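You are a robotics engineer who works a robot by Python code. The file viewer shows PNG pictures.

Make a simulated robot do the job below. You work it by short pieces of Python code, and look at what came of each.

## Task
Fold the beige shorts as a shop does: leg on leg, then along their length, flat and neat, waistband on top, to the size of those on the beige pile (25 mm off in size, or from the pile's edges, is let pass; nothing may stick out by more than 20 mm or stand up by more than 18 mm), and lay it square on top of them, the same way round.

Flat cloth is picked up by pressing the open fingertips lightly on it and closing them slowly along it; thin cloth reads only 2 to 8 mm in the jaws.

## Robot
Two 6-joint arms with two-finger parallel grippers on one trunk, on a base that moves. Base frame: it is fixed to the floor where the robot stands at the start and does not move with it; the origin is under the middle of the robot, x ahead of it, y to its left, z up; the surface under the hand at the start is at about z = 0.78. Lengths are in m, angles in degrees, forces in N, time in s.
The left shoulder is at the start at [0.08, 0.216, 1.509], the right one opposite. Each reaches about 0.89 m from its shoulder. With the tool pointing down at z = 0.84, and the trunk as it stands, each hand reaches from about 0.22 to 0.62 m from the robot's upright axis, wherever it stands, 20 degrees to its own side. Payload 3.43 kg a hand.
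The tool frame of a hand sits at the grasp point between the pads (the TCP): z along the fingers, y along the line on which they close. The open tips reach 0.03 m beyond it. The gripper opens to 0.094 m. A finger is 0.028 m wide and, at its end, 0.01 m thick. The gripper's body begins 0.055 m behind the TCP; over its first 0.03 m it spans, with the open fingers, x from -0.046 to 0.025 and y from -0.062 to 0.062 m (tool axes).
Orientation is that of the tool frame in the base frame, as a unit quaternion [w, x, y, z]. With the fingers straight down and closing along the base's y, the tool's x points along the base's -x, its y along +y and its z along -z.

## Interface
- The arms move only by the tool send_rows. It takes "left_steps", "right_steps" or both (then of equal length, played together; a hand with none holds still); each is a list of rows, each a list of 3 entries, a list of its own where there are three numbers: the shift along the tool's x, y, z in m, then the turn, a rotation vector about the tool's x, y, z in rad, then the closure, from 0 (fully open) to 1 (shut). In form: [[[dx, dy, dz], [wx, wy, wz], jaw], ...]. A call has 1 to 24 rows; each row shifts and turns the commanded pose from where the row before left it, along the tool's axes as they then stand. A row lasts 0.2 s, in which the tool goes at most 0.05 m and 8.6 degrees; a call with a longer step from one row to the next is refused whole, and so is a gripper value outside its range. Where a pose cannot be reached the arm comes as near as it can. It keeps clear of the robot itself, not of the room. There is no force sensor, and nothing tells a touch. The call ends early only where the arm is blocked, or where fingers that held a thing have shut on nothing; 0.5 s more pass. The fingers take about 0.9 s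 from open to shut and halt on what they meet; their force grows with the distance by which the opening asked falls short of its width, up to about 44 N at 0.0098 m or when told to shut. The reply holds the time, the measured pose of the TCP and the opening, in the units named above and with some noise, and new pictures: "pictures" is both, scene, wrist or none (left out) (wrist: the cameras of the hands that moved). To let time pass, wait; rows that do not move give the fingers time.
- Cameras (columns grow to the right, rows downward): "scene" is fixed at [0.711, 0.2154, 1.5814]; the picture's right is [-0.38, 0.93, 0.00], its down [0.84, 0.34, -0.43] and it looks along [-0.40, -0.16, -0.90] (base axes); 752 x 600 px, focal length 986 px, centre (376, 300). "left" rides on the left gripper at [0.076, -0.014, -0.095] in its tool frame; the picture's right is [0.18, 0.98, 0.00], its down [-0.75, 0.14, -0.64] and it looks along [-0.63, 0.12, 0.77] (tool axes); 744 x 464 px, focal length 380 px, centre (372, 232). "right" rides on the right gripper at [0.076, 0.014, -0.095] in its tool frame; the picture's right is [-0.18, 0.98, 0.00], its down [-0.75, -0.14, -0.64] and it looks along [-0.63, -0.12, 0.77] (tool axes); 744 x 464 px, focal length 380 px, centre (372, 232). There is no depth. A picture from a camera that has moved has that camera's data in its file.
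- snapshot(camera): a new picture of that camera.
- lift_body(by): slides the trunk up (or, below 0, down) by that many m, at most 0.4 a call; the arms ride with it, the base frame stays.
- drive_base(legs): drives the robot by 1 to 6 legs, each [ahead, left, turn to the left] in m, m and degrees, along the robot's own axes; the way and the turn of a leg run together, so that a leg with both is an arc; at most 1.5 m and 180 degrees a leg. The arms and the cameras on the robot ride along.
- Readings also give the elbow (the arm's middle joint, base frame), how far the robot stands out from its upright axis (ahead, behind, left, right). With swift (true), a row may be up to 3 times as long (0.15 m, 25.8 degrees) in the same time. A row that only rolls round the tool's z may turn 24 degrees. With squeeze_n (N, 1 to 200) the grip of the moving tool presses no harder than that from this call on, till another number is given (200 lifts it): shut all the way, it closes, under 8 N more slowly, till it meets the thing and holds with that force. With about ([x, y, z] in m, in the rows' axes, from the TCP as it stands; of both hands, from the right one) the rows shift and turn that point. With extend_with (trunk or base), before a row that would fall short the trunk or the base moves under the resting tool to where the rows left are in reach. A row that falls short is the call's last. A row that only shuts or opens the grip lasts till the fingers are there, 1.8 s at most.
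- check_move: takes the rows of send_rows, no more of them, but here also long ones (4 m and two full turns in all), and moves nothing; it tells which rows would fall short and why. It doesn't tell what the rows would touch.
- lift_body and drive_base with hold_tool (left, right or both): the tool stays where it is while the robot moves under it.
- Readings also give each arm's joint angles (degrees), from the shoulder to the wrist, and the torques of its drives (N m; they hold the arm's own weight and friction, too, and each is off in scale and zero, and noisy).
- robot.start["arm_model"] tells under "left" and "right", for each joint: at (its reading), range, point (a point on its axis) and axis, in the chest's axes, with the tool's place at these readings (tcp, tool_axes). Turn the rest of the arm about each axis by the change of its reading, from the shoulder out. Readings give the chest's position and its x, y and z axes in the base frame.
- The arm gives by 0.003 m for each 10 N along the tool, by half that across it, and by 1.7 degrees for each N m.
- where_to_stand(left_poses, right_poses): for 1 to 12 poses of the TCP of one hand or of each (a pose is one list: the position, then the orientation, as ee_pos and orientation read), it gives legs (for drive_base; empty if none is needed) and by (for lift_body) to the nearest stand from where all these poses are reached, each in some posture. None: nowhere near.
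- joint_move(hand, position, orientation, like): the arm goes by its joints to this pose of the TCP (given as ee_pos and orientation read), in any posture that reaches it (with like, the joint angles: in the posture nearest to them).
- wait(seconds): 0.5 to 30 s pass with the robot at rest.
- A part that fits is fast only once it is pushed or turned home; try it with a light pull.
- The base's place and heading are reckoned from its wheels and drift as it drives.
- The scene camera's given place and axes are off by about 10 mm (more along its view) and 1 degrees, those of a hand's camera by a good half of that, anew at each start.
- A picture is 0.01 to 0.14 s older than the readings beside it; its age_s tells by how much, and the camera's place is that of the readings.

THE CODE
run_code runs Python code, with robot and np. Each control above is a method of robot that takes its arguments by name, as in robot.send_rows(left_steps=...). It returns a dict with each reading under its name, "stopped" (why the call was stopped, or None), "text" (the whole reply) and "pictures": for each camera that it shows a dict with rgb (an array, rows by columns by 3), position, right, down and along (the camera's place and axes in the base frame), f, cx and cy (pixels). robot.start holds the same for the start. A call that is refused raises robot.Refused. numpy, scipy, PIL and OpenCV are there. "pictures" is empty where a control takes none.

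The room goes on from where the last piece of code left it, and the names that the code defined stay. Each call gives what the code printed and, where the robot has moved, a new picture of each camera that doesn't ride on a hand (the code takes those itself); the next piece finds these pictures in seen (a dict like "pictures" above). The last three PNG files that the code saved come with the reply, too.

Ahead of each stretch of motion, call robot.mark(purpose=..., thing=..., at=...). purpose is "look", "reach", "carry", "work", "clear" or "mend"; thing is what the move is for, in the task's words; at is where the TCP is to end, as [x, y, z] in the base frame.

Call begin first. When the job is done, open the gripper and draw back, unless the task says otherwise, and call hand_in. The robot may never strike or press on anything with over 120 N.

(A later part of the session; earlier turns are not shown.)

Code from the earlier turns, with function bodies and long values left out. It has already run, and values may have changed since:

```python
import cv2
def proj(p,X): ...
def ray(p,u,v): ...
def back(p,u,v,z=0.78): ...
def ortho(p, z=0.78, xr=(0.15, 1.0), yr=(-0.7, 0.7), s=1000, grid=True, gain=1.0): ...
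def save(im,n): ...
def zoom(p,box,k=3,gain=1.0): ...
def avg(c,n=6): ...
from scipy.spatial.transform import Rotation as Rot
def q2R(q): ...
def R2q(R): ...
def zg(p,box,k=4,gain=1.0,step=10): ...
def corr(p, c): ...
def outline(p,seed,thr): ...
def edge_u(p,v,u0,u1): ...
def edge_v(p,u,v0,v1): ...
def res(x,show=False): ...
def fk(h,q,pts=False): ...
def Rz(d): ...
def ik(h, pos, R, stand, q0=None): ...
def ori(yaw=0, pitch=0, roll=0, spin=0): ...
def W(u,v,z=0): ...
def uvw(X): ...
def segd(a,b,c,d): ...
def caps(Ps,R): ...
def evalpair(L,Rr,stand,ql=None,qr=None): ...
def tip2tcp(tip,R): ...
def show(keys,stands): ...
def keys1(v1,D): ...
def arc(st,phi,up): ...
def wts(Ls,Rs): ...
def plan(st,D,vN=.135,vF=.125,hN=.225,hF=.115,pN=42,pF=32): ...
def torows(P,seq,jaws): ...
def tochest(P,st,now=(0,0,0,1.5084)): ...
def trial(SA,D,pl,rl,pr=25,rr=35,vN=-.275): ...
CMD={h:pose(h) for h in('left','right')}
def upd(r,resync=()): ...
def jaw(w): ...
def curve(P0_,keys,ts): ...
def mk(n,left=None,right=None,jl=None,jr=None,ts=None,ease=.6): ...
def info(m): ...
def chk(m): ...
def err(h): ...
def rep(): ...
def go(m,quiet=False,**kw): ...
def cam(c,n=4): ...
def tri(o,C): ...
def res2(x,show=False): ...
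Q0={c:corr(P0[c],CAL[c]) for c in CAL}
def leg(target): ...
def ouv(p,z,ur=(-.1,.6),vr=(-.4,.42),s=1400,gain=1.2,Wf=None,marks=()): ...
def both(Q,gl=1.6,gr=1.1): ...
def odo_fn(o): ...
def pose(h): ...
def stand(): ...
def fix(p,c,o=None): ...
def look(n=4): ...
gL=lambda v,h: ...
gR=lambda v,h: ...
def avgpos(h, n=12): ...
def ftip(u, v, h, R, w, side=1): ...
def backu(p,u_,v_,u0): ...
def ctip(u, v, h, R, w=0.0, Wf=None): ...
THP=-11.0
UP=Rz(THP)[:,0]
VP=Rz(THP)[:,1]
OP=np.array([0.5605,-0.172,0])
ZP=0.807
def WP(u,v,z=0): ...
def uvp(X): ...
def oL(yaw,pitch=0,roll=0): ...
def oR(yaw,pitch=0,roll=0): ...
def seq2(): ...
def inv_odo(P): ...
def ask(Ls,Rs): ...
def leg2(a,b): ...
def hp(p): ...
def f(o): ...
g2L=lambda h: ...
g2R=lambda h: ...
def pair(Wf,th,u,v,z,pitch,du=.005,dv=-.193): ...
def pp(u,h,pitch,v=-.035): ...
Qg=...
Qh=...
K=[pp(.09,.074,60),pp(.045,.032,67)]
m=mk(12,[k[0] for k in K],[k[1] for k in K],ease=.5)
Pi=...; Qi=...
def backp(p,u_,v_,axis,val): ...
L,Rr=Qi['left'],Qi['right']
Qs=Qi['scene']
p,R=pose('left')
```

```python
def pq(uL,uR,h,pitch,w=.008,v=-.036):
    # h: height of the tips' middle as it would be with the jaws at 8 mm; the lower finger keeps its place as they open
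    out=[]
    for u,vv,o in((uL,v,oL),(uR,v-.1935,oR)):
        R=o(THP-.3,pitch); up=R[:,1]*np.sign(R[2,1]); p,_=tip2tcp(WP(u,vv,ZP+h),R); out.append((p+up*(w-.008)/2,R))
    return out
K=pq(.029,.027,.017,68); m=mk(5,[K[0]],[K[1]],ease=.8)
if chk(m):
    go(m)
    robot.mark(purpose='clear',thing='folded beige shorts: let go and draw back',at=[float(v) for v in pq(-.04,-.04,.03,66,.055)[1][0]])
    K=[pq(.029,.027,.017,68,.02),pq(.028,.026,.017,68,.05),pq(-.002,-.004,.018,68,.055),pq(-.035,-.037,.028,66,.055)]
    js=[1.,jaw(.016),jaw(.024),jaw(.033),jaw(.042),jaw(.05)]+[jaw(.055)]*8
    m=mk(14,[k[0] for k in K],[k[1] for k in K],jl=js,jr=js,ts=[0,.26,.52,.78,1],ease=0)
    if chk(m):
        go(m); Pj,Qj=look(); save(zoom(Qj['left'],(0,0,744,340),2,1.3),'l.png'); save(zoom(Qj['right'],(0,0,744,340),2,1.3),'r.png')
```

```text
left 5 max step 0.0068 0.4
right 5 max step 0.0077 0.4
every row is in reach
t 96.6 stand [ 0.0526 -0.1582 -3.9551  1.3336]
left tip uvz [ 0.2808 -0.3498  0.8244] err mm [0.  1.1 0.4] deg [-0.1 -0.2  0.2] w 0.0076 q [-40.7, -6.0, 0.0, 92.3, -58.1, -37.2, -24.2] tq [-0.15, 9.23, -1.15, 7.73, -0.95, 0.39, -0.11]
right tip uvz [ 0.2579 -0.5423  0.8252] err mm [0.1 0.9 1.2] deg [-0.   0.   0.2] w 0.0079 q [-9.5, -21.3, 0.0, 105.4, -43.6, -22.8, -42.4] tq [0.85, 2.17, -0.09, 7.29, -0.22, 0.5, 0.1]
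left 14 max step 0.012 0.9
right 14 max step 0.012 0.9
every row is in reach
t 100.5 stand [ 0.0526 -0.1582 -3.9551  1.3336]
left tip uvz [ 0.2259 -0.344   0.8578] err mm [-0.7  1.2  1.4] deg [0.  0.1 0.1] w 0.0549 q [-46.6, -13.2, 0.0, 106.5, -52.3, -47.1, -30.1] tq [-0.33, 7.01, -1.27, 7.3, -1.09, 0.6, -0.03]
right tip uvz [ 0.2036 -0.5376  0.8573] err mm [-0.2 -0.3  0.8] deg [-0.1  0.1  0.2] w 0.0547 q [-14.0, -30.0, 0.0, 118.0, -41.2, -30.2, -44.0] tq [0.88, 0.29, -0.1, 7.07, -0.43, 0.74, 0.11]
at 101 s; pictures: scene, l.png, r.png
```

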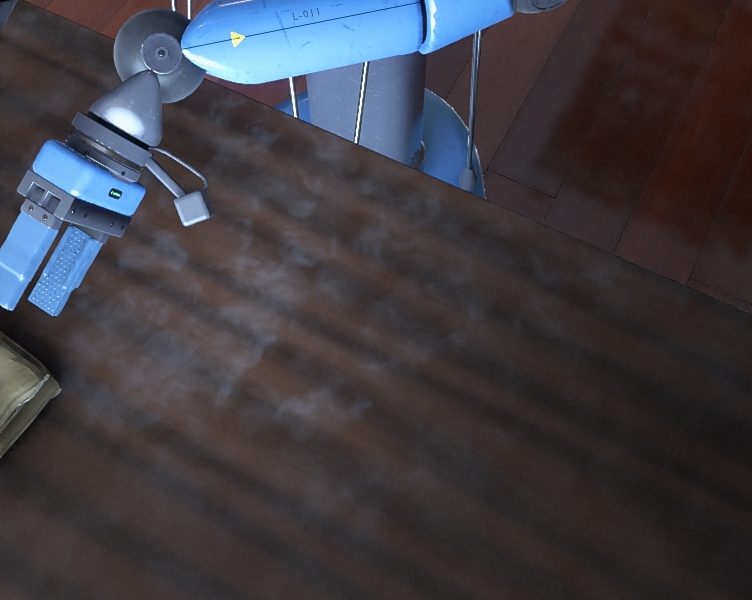

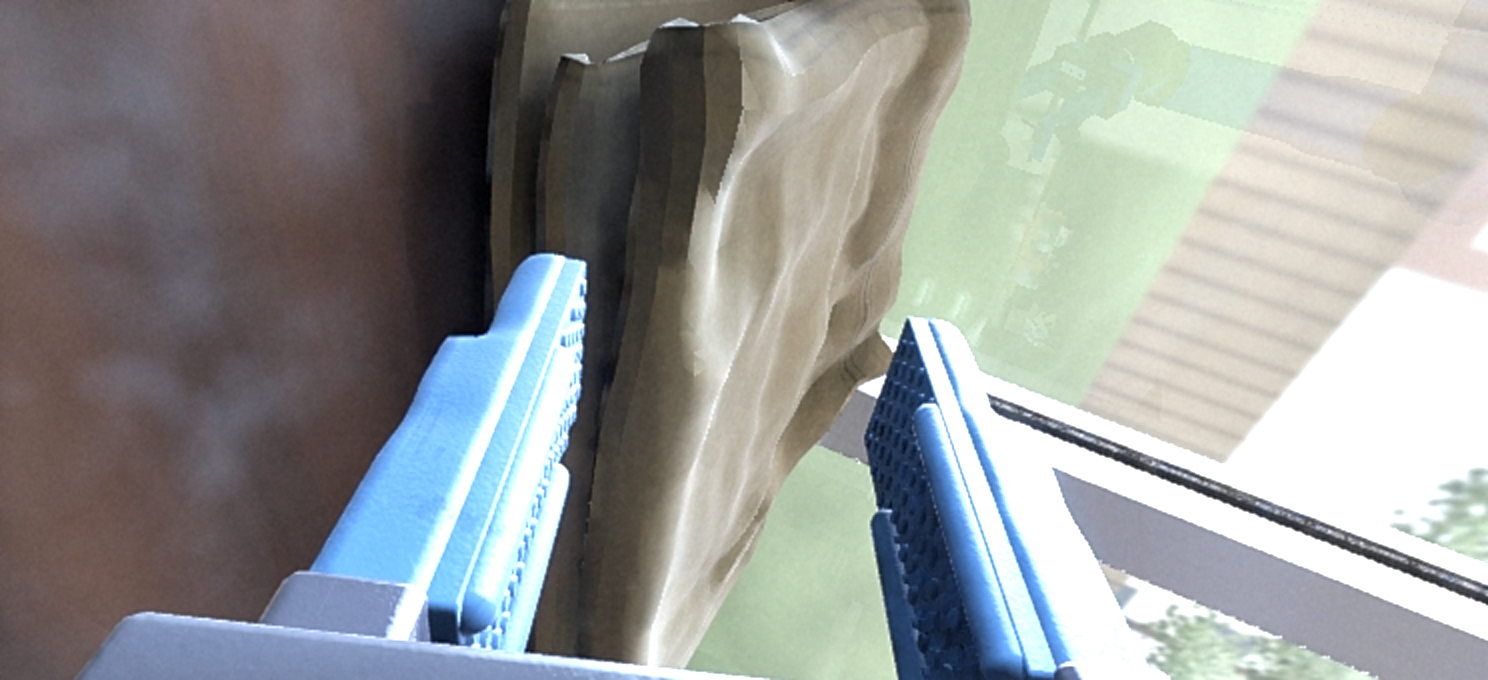

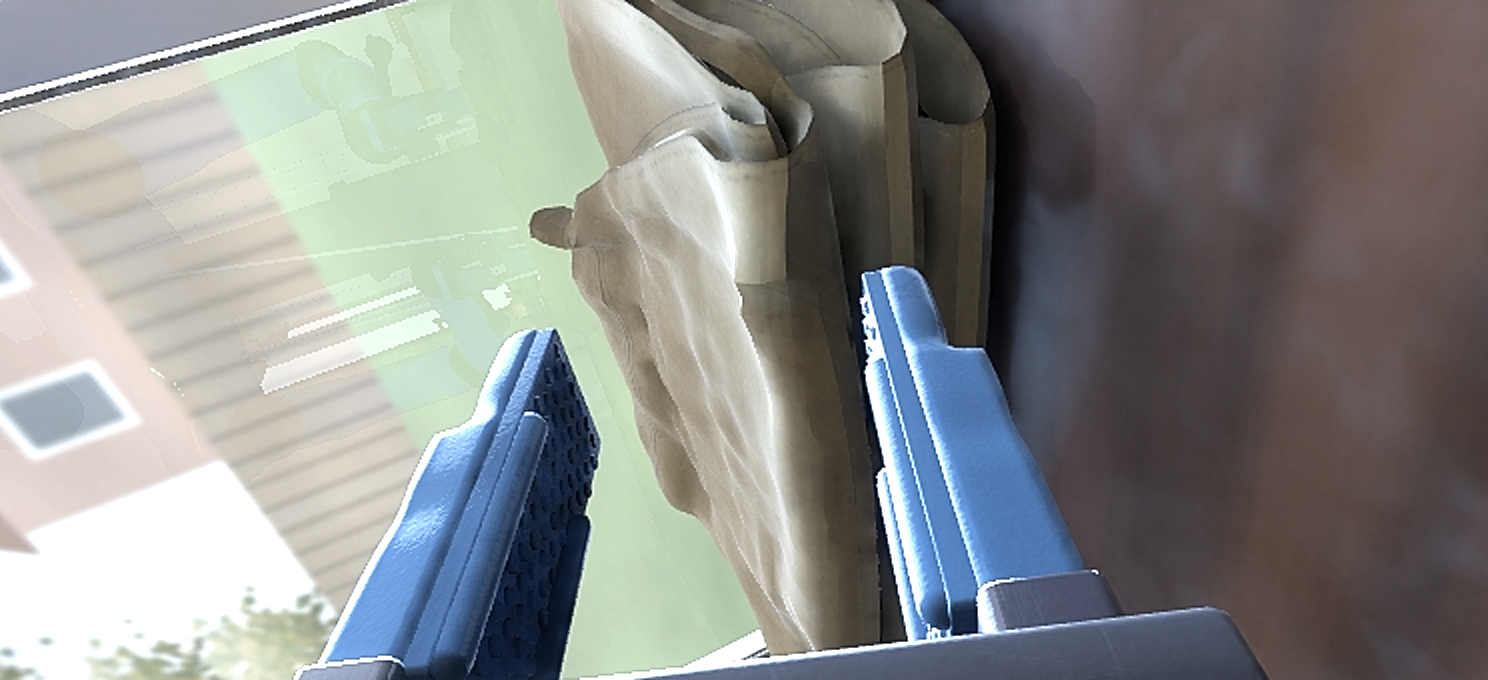

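```python
Pj,Qj=look(6); rep()
L,Rr=Qj['left'],Qj['right']; print(uvp(L['position']),uvp(Rr['position']))
def tri2(obs_):
    A=np.zeros((3,3));b=np.zeros(3)
    for p,uv in obs_:
        d=ray(p,*uv); d/=np.linalg.norm(d); M=np.eye(3)-np.outer(d,d); A+=M; b+=M@p['position']
    X=np.linalg.solve(A,b); e=[np.linalg.norm(proj(p,X)[0]-uv) for p,uv in obs_]; Y=uvp(X); Y[2]-=ZP; return Y,np.round(e,1)
print('curl tip',tri2([(L,(445,174)),(Rr,(265,113))]))
# level views: rotate to an upright virtual camera looking along the pile's length
def level(p,yaw,f=900,size=(1300,520),pitch=14,gain=1.3):
    Rv=Rz(THP+yaw)@Rot.from_euler('y',pitch,degrees=True).as_matrix(); q=dict(position=p['position'],along=Rv[:,0],right=-Rv[:,1],down=-Rv[:,2],f=f,cx=size[0]/2,cy=size[1]/2)
    uu,vv=np.meshgrid(np.arange(size[0]),np.arange(size[1])); D=q['along']+q['right']*((uu-q['cx'])/f)[...,None]+q['down']*((vv-q['cy'])/f)[...,None]
    uv,d=proj(p,p['position']+D); uv[d<=0]=-10
    q['rgb']=np.clip(cv2.remap(p['rgb'],uv[...,0].astype('f4'),uv[...,1].astype('f4'),cv2.INTER_CUBIC)*float(gain),0,255).astype('u1'); return q
vl=level(L,-38); vr=level(Rr,36); save(vl['rgb'],'l.png'); save(vr['rgb'],'r.png')
save(zg(Pj['scene'],(0,300,130,480),5,1.5),'z1.png')
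```

```text
t 100.5 stand [ 0.0526 -0.1582 -3.9551  1.3336]
left tip uvz [ 0.2259 -0.344   0.8578] err mm [-0.7  1.2  1.4] deg [0.  0.1 0.1] w 0.0549 q [-46.6, -13.2, 0.0, 106.5, -52.3, -47.1, -30.1] tq [-0.33, 7.01, -1.27, 7.3, -1.09, 0.6, -0.03]
right tip uvz [ 0.2036 -0.5376  0.8573] err mm [-0.2 -0.3  0.8] deg [-0.1  0.1  0.2] w 0.0547 q [-14.0, -30.0, 0.0, 118.0, -41.2, -30.2, -44.0] tq [0.88, 0.29, -0.1, 7.07, -0.43, 0.74, 0.11]
[-0.1408  0.039   0.8958] [-0.149  -0.3054  0.8913]
curl tip (array([ 0.2545, -0.1706,  0.0517]), array([2.5, 2.7]))
at 101 s; pictures: l.png, r.png, z1.png
```

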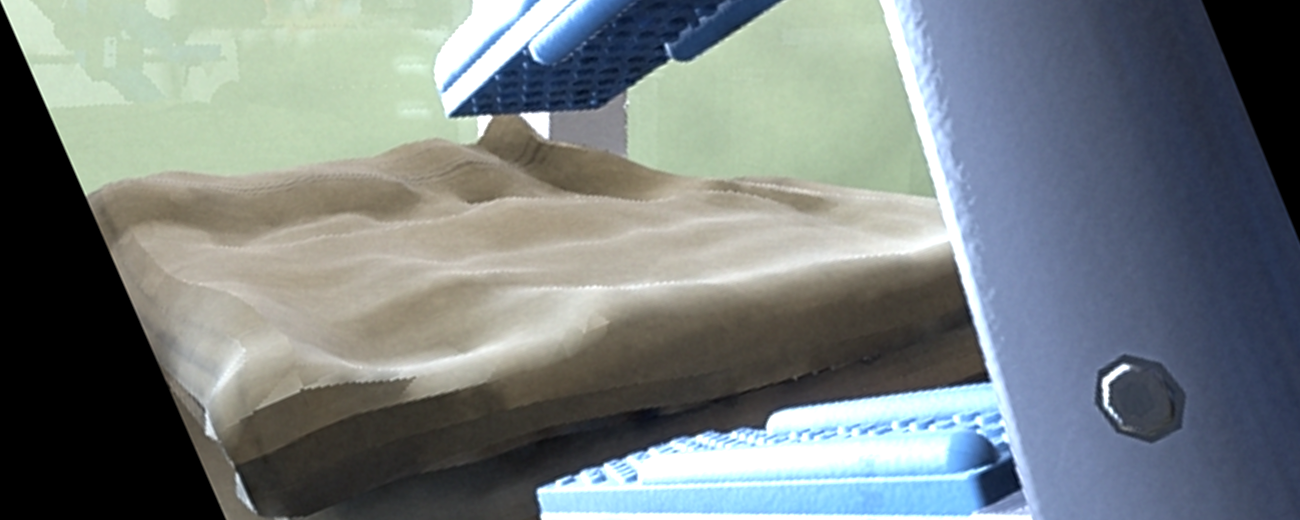

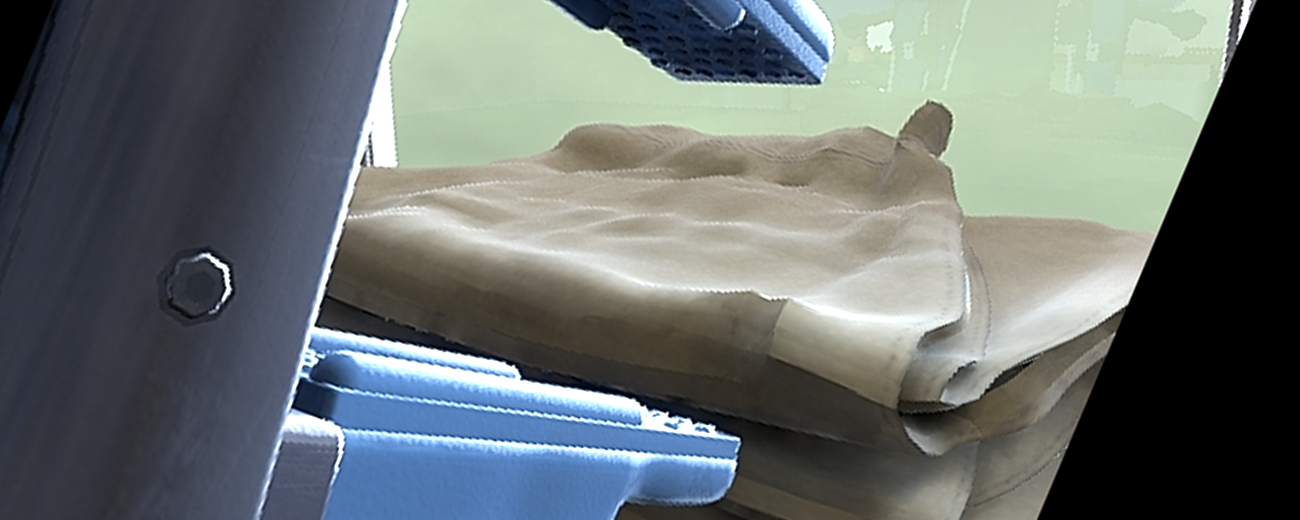

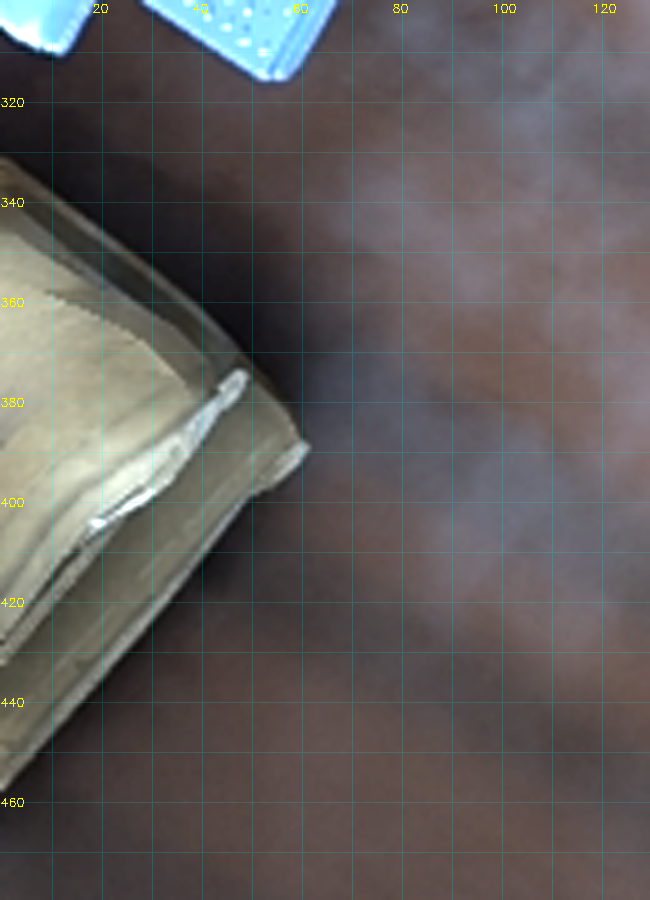

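```python
VL=tip2tcp(WP(.165,.06,ZP+.085),oL(THP,28,-14)); VR=tip2tcp(WP(.165,-.305,ZP+.085),oR(THP,28,14))
ML=tip2tcp(WP(.0,-.005,ZP+.105),oL(THP,50,-5)); MR=tip2tcp(WP(.0,-.255,ZP+.105),oR(THP,50,5))
show([(ML,MR),(VL,VR)],[stand()]*2)
robot.mark(purpose='look',thing='folded beige shorts: the raised waistband end',at=[float(v) for v in VR[0]])
m=mk(12,[ML,VL],[MR,VR],jl=1.0,jr=1.0,ts=[0,.38,1])
if chk(m):
    go(m); Pk,Qk=look(6)
    save(level(Qk['left'],-75,f=800,size=(1400,700),pitch=38)['rgb'],'l.png'); save(level(Qk['right'],75,f=800,size=(1400,700),pitch=38)['rgb'],'r.png')
    pil=[(0,0),(.258,.002),(.255,-.181),(-.006,-.262),(.191,-.28)]
    save(np.hstack([ouv(Qk[c],ZP+.02,(-.06,.34),(-.36,.06),s=1700,gain=1.3,Wf=WP,marks=pil) for c in('left','right')]),'o.png')
```

```text
eL 0.000 eR 0.000 gap 0.152 [-33.  -7. 120. -18. -67. -61.] [  2. -21. 132.  -1. -61. -82.] elb [0.14 0.06 0.97] [ 0.02 -0.37  0.98]
eL 0.000 eR 0.000 gap 0.302 [-10.  26.  83.  11. -80. -82.] [ 16.  18.  95.  16. -87. -92.] elb [0.33 0.   1.02] [ 0.26 -0.43  1.  ]
left 12 max step 0.0324 4.4
right 12 max step 0.0316 4.4
every row is in reach
t 103.4 stand [ 0.0527 -0.1582 -3.9551  1.3336]
left tip uvz [ 0.4266 -0.2691  0.8923] err mm [0.3 1.2 0.3] deg [ 0.1 -0.   0. ] w 0.0 q [-10.2, 26.2, 0.0, 83.0, 10.9, -80.0, -82.4] tq [-0.5, 17.73, -1.06, 7.15, -0.21, 0.61, 0.0]
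right tip uvz [ 0.3869 -0.6332  0.8921] err mm [ 0.  -0.1  0.1] deg [0.2 0.2 0.2] w 0.0 q [15.5, 18.6, 0.0, 94.7, 16.5, -86.9, -92.2] tq [0.23, 14.04, 0.03, 6.57, 0.32, 0.5, 0.13]
at 103 s; pictures: scene, l.png, r.png, o.png
```

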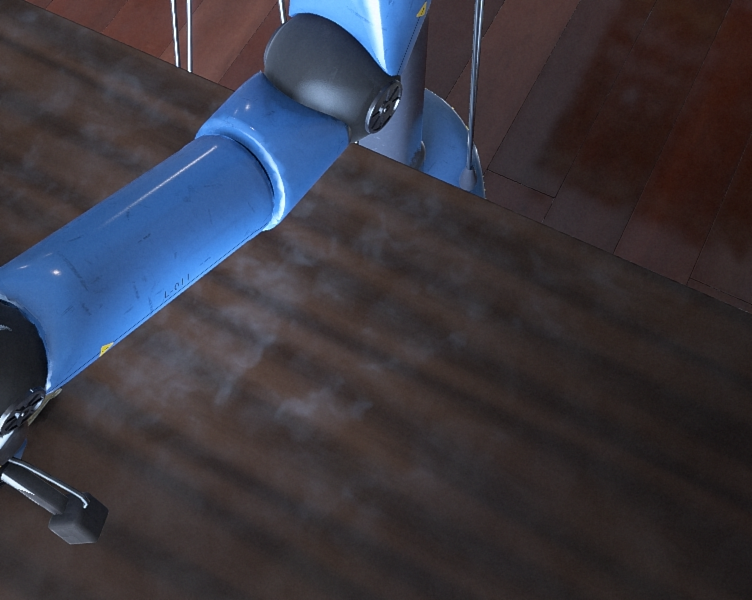

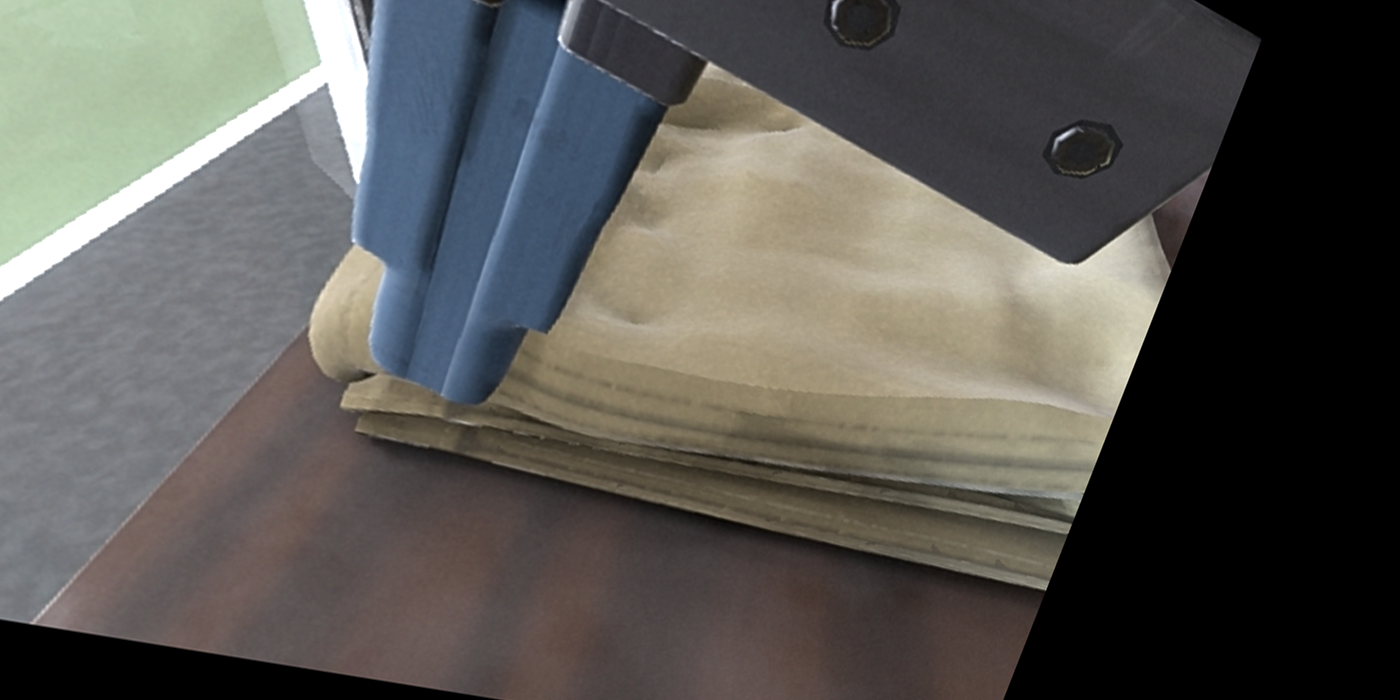

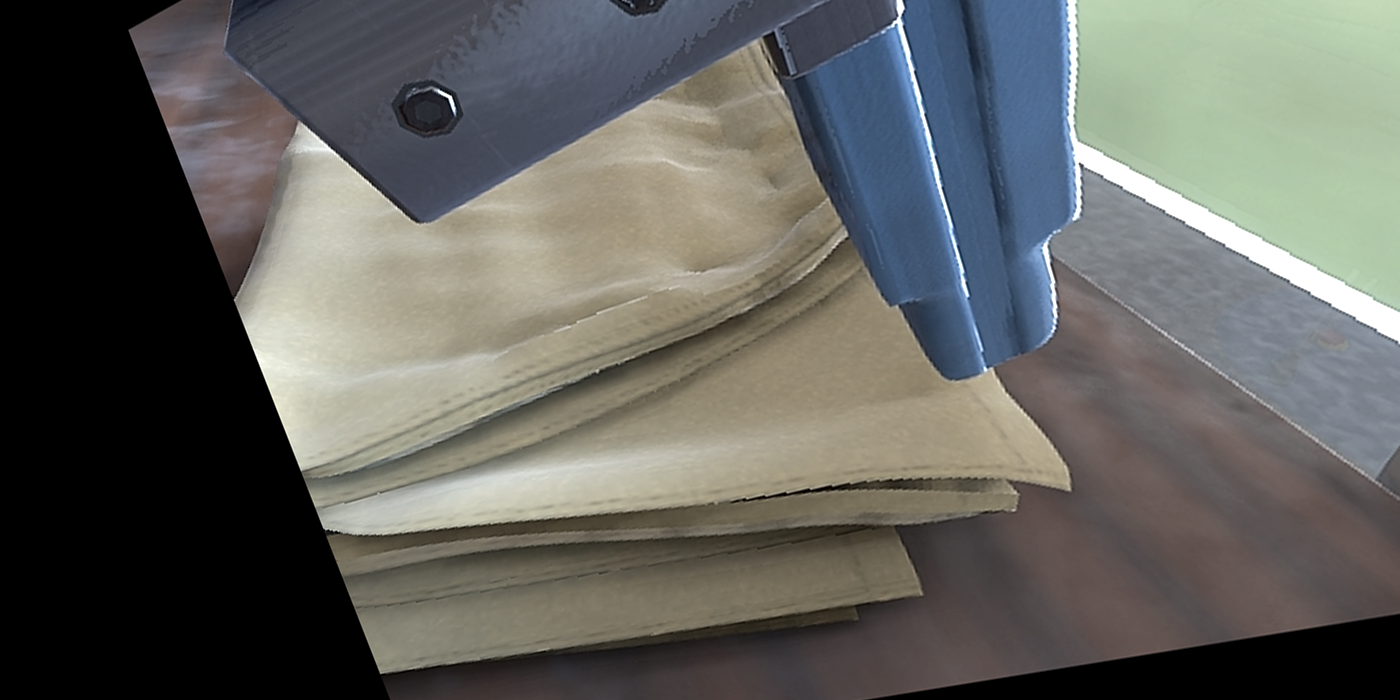

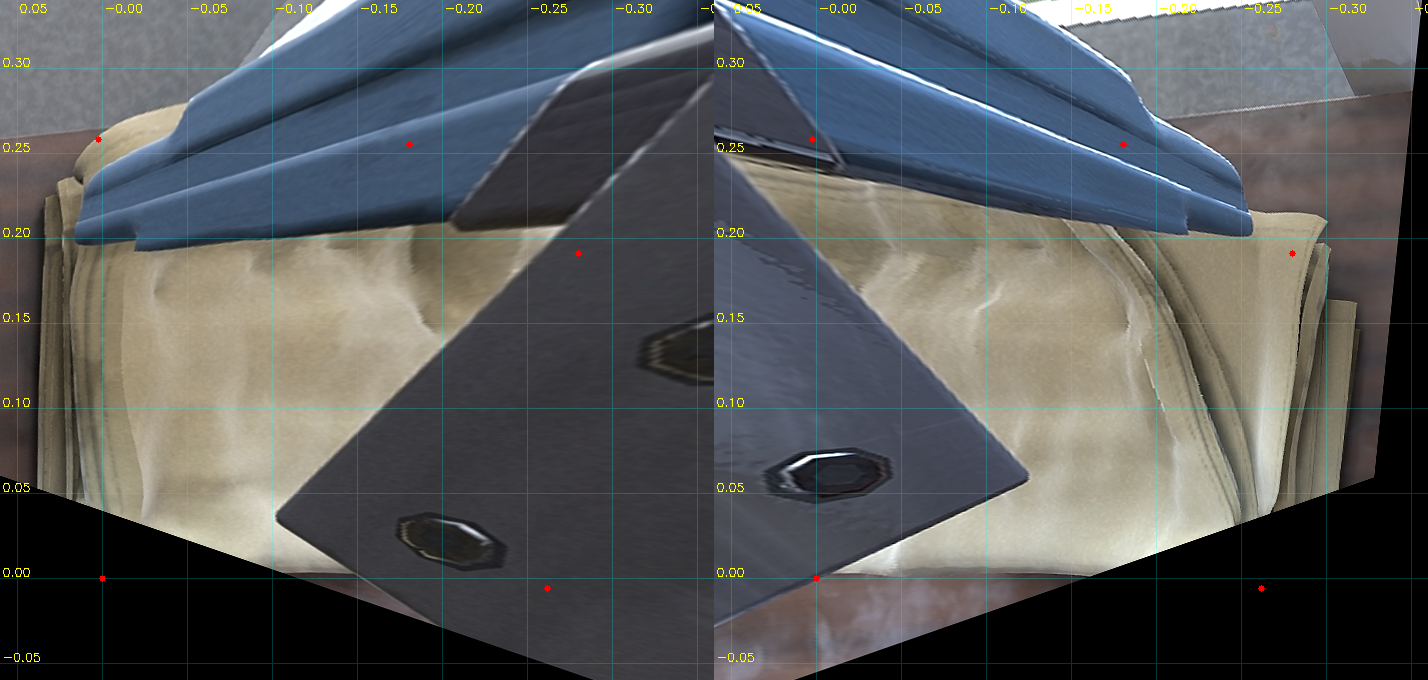

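```python
m=mk(1,None,None,jl=0.0,jr=0.0); go(m,quiet=True)
Pl,Ql=look(6)
vl=level(Ql['left'],-55,f=1300,size=(1300,800),pitch=32); vr=level(Ql['right'],55,f=1300,size=(1300,800),pitch=30)
save(zg(vl,(0,0,1300,800),1,1,step=50),'l.png'); save(zg(vr,(0,0,1300,800),1,1,step=50),'r.png')
save(np.hstack([ouv(Ql[c],ZP+.028,(-.06,.34),(-.36,.06),s=1700,gain=1.3,Wf=WP,marks=pil) for c in('left','right')]),'o.png')
print(uvp(Ql['left']['position']),uvp(Ql['right']['position']))
v0=level(Qk['right'],75,f=800,size=(1400,700),pitch=38)
print('pile hem',tri2([(Q0['right'],(21,266.5)),(v0,(921,595))]),tri2([(Q0['right'],(0,255)),(v0,(921,595))]),tri2([(Q0['right'],(0,255)),(v0,(857,618))]))
```

```text
[0.0974 0.156  0.9722] [ 0.0897 -0.4027  0.9721]
pile hem (array([ 0.1903, -0.2903, -0.0189]), array([ 7.3, 31.9])) (array([ 0.1769, -0.2993, -0.0121]), array([0.5, 2.1])) (array([ 0.1668, -0.2968, -0.0126]), array([ 6.7, 29.6]))
at 105 s; pictures: scene, l.png, r.png, o.png
```

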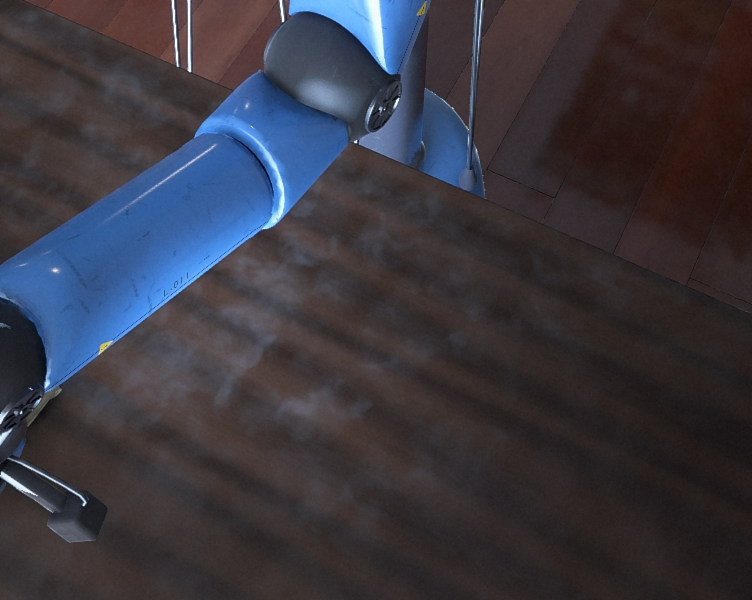

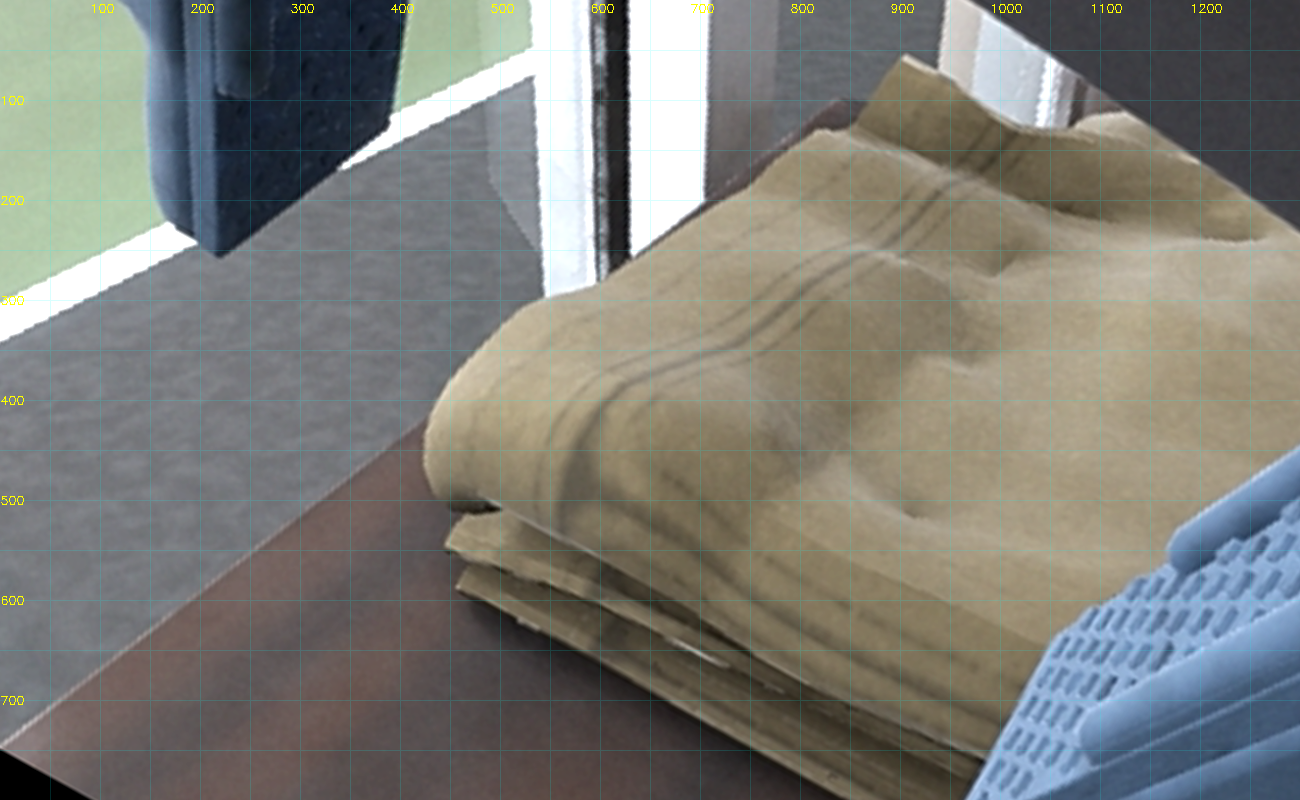

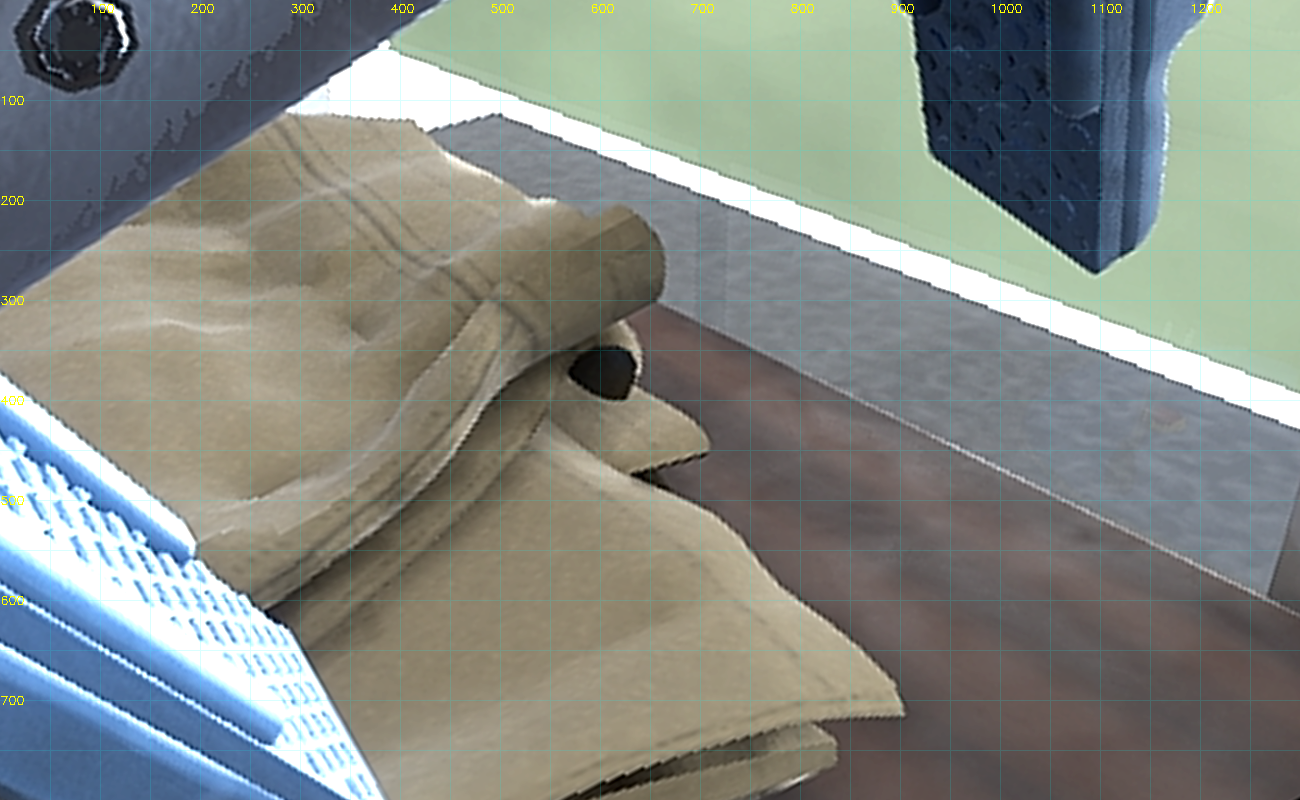

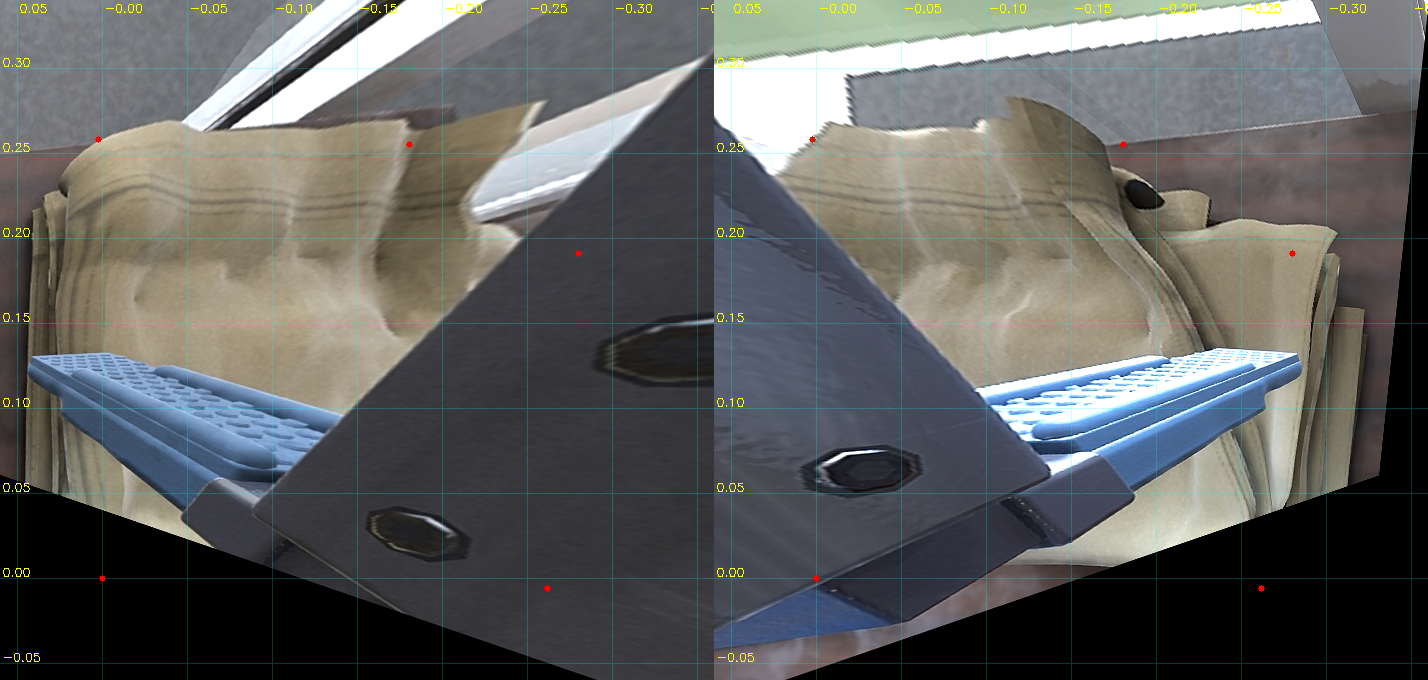

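```python
print('ear far',tri2([(vl,(905,55)),(vr,(620,207))]),'ear near',tri2([(vl,(1000,125)),(vr,(495,295))]))
for v in(-.185,-.195):
    print('hook',[backp(vr,*uv,1,v) for uv in[(625,400),(640,365),(615,322),(568,372)]])
print('pile FR',backp(vr,710,450,2,.805),'hem corner',[backp(vr,905,713,2,z) for z in(.812,.82)],'hem at band',backp(vr,560,432,2,.82))
print('pile FL',backp(vl,445,548,2,.802),'loop',[backp(vl,*uv,1,.003) for uv in[(425,450),(470,510)]])
def edge(u,v,h,R):
    # TCP so that the lowest (near) edge of the closed tips is at (u,v), h above the pile's top
    sy=-np.sign(R[2,1]); c=R@np.array([0,sy*.008,.03]); low=min((R@np.array([sx*.014,sy*.008,.03]))[2] for sx in(-1,1))
    p=WP(u,v,0)-c; p[2]=ZP+h-low; return (p,R)
RL,RR=oL(THP,32,-7),oR(THP,32,7)
def two(u,h): return edge(u,-.036,h,RL),edge(u,-.146,h,RR)
K=[two(.228,.062),two(.233,.032),two(.226,.022),two(.207,.016),two(.188,.014)]
show(K,[stand()]*5)
m=mk(22,[k[0] for k in K],[k[1] for k in K],jl=[.25,.5,.75]+[1.]*19,jr=[.25,.5,.75]+[1.]*19,ts=[0,.34,.52,.66,.83,1],ease=.3); chk(m)
```

```text
ear far (array([ 0.2423, -0.1731,  0.0563]), array([0.5, 0.6])) ear near (array([ 0.2113, -0.1707,  0.0428]), array([4. , 4.8]))
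hook [array([ 0.2351, -0.185 ,  0.014 ]), array([ 0.2393, -0.185 ,  0.0219]), array([ 0.2326, -0.185 ,  0.0349]), array([ 0.2199, -0.185 ,  0.0262])]
hook [array([ 0.2284, -0.195 ,  0.0209]), array([ 0.2325, -0.195 ,  0.0285]), array([ 0.226 , -0.195 ,  0.0409]), array([ 0.214 , -0.195 ,  0.0326])]
pile FR [ 0.2538 -0.1937 -0.002 ] hem corner [array([ 0.2227, -0.2901,  0.005 ]), array([ 0.216 , -0.2958,  0.013 ])] hem at band [ 0.216  -0.1871  0.013 ]
pile FL [ 0.2553  0.0053 -0.005 ] loop [array([0.2604, 0.003 , 0.0165]), array([0.2493, 0.003 , 0.0061])]
eL 0.000 eR 0.000 gap 0.024 [-22.  40.  56.  -2. -63. -72.] [ -6.  28.  76.  -1. -72. -75.] elb [ 0.38 -0.06  1.08] [ 0.32 -0.37  1.03]
eL 0.000 eR 0.000 gap 0.024 [-22.  41.  48.  -3. -56. -72.] [ -6.  28.  70.  -1. -66. -75.] elb [ 0.39 -0.07  1.09] [ 0.32 -0.37  1.03]
eL 0.000 eR 0.000 gap 0.024 [-22.  40.  48.  -3. -56. -72.] [ -6.  27.  70.  -1. -65. -75.] elb [ 0.38 -0.06  1.08] [ 0.31 -0.37  1.03]
eL 0.000 eR 0.000 gap 0.024 [-23.  36.  55.  -3. -58. -71.] [ -6.  24.  75.  -1. -66. -74.] elb [ 0.36 -0.06  1.06] [ 0.3  -0.37  1.02]
eL 0.000 eR 0.000 gap 0.024 [-23.  32.  61.  -3. -61. -71.] [ -7.  20.  79.  -2. -67. -74.] elb [ 0.34 -0.05  1.04] [ 0.28 -0.37  1.01]
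left 22 max step 0.0196 1.3
right 22 max step 0.029 1.3
every row is in reach
at 105 s; pictures: scene
```

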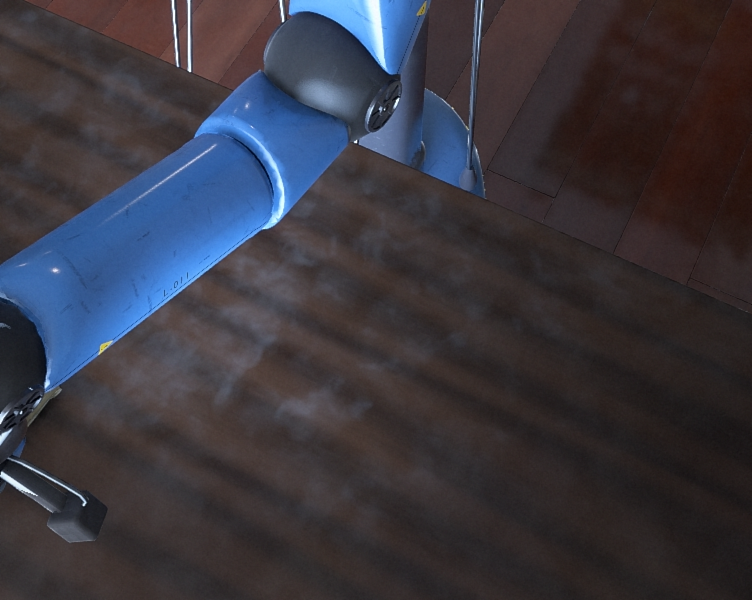

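```python
K=[two(.226,.068),two(.229,.036),two(.222,.027),two(.205,.019),two(.186,.015)]
robot.mark(purpose='mend',thing='folded beige shorts: roll out the hooked lower waistband',at=[float(v) for v in K[-1][1][0]])
m=mk(23,[k[0] for k in K],[k[1] for k in K],jl=[.25,.5,.75]+[1.]*20,jr=[.25,.5,.75]+[1.]*20,ts=[0,.32,.52,.66,.83,1],ease=.3)
if chk(m):
    go(m); Pm,Qm=look(5)
    vl=level(Qm['left'],-40,f=700,size=(1200,800),pitch=45); vr=level(Qm['right'],40,f=700,size=(1200,800),pitch=45)
    save(zg(vl,(0,0,1200,800),1,1,step=50),'l.png'); save(zg(vr,(0,0,1200,800),1,1,step=50),'r.png')
```

```text
left 23 max step 0.0196 1.3
right 23 max step 0.029 1.3
every row is in reach
t 110.6 stand [ 0.0526 -0.1582 -3.9551  1.3337]
left tip uvz [ 0.4437 -0.3671  0.8285] err mm [0.2 1.1 0.6] deg [0.1 0.1 0.2] w 0.0 q [-23.1, 31.5, 0.0, 62.0, -3.3, -61.2, -71.1] tq [-0.41, 18.73, -1.15, 7.11, -0.45, 0.51, 0.02]
right tip uvz [ 0.4316 -0.4785  0.8284] err mm [-0.1  0.   0.5] deg [0.1 0.  0. ] w 0.0 q [-7.1, 20.4, 0.0, 79.7, -1.7, -67.4, -73.6] tq [0.68, 15.56, 0.0, 6.86, 0.05, 0.44, 0.12]
at 111 s; pictures: scene, l.png, r.png
```

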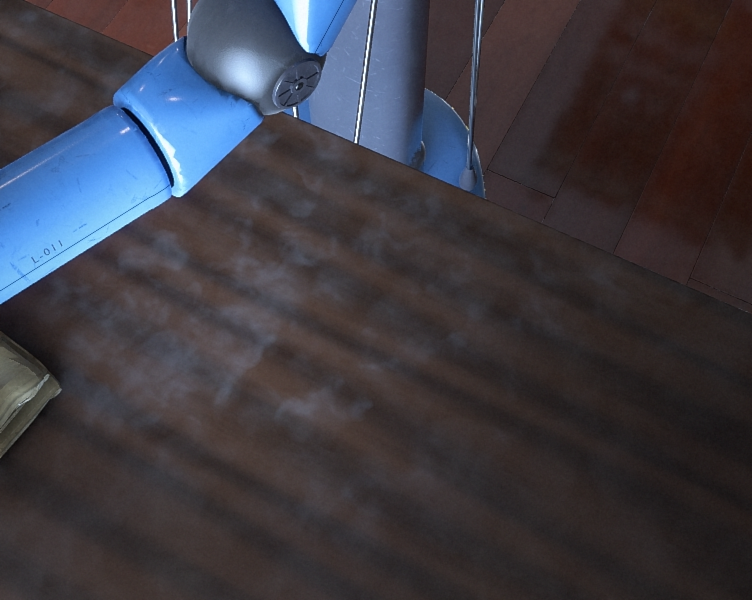

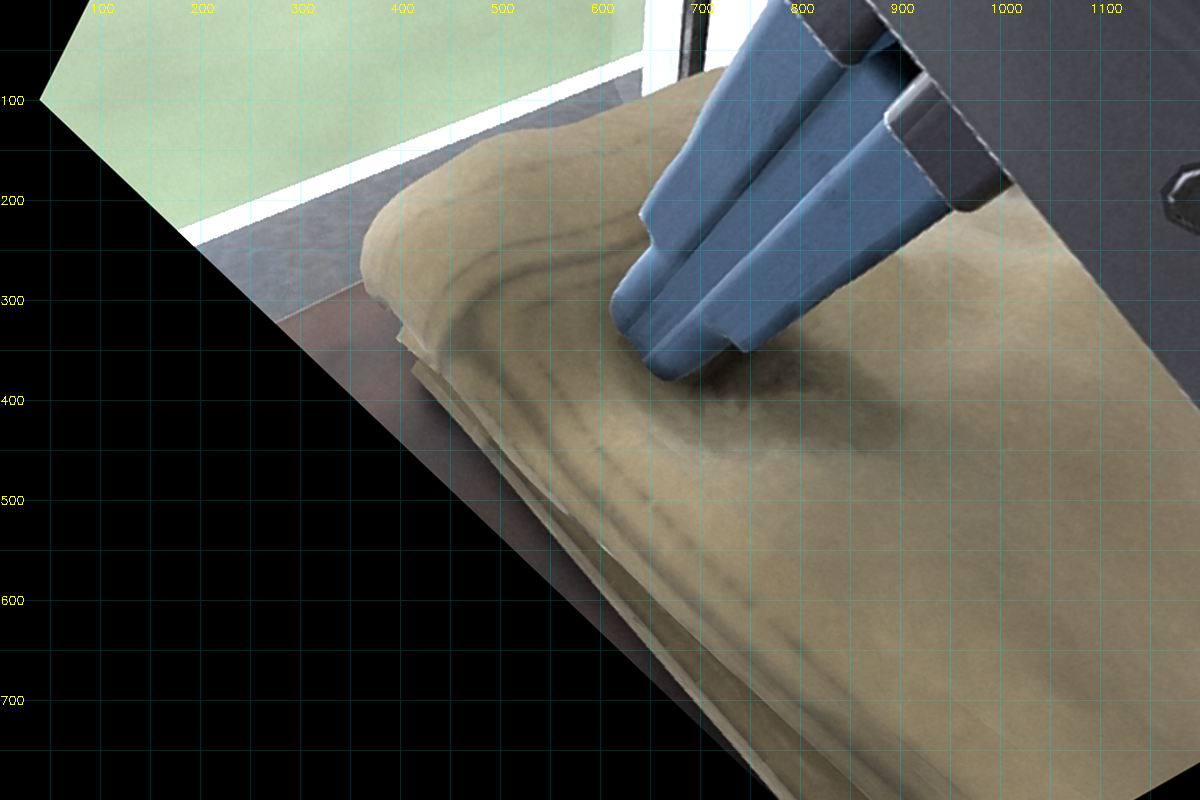

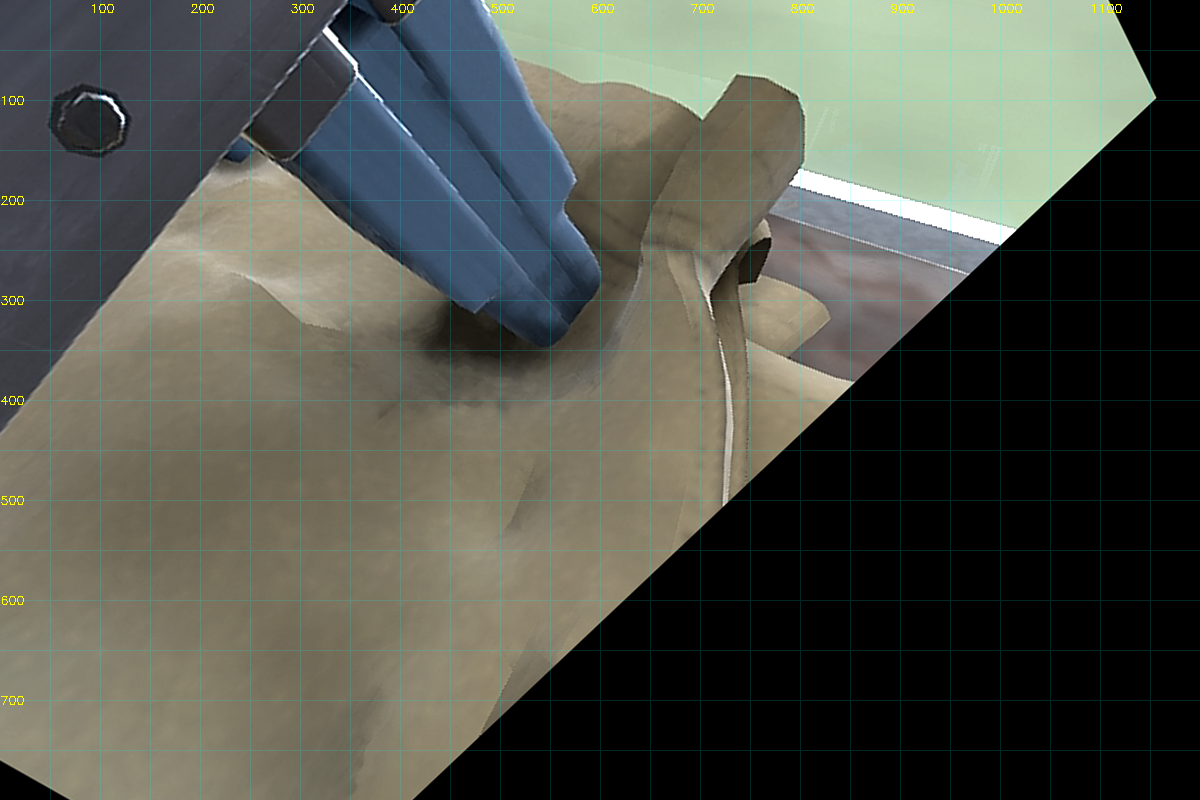

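```python
def spat(u,v,h,R,w=.06):
    # TCP so that the lower finger's pad edge is over (u,v) and its underside h above the pile's top
    sy=-np.sign(R[2,1]); c=R@np.array([0,sy*w/2,.03]); low=min((R@np.array([sx*.014,sy*(w/2+.009),.03]))[2] for sx in(-1,1))
    p=WP(u,v,0)-c; p[2]=ZP+h-low; return (p,R)
SL=oL(THP-48,68); SR=oR(THP+58,68)
K=[(edge(.175,-.03,.055,oL(THP-3,35,-7)),edge(.17,-.152,.06,oR(THP+3,35,7))),
   (spat(.165,.02,.045,oL(THP-30,55,-3)),spat(.17,-.215,.055,oR(THP+35,55,3))),
   (spat(.182,.036,.004,SL),spat(.196,-.222,.018,SR))]
show(K+[(spat(.225,-.02,.002,SL),spat(.225,-.16,.008,SR)),(spat(.26,-.02,.025,SL),spat(.26,-.155,.03,SR))],[stand()]*5)
robot.mark(purpose='mend',thing='folded beige shorts: get under the hooked lower waistband',at=[float(v) for v in K[-1][1][0]])
m=mk(17,[k[0] for k in K],[k[1] for k in K],jl=[1.]*3+list(np.linspace(1,jaw(.06),9)[1:])+[jaw(.06)]*6,jr=[1.]*3+list(np.linspace(1,jaw(.06),9)[1:])+[jaw(.06)]*6,ts=[0,.2,.6,1],ease=.4)
def views(Q,f=900,tag=''):
    a=level(Q['left'],-88,f=f,size=(1200,700),pitch=24); b=level(Q['right'],92,f=f,size=(1200,700),pitch=24)
    save(zg(a,(0,0,1200,700),1,1.1,step=50),'l.png'); save(zg(b,(0,0,1200,700),1,1.1,step=50),'r.png'); return a,b
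if chk(m):
    go(m); Pn,Qn=look(5); vl,vr=views(Qn); print(uvp(Qn['left']['position']),uvp(Qn['right']['position']))
```

```text
eL 0.000 eR 0.000 gap 0.041 [-23.  27.  75.  -2. -67. -75.] [ -6.  17.  92.  -0. -73. -77.] elb [ 0.32 -0.04  1.03] [ 0.26 -0.37  1.  ]
eL 0.000 eR 0.000 gap 0.178 [ -10.   18.   82.   30.  -53. -123.] [  12.   12.   92.   38.  -63. -133.] elb [0.29 0.02 1.  ] [ 0.22 -0.41  0.99]
eL 0.004 eR 0.013 gap 0.203 [  -2.   24.   58.   67.  -53. -172.] [  19.   23.   65.   65.  -70. -172.] elb [0.33 0.03 1.02] [ 0.28 -0.45  1.01]
eL 0.012 eR 0.015 gap 0.085 [  -8.   33.   45.   68.  -44. -172.] [  12.   27.   57.   65.  -61. -172.] elb [0.37 0.   1.05] [ 0.31 -0.43  1.03]
eL 0.016 eR 0.015 gap 0.080 [  -9.   40.   37.   68.  -44. -172.] [  11.   33.   50.   65.  -60. -172.] elb [ 0.4  -0.    1.08] [ 0.34 -0.44  1.05]
left 17 max step 0.0122 6.9
right 17 max step 0.0154 7.8
left hand would fall short: row 17 (row 17: joint 6 at its end (1 is at the shoulder); short by 0.003 m and 1.0 degrees; another posture of the arm reaches the last pose; with extend_with the robot looks for a place from which the rows are in reach)
right hand would fall short: row 17 (row 17: joint 6 at its end (1 is at the shoulder); short by 0.009 m and 3.0 degrees; another posture of the arm reaches the last pose; with extend_with the robot looks for a place from which the rows are in reach)
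at 111 s; pictures: scene
```

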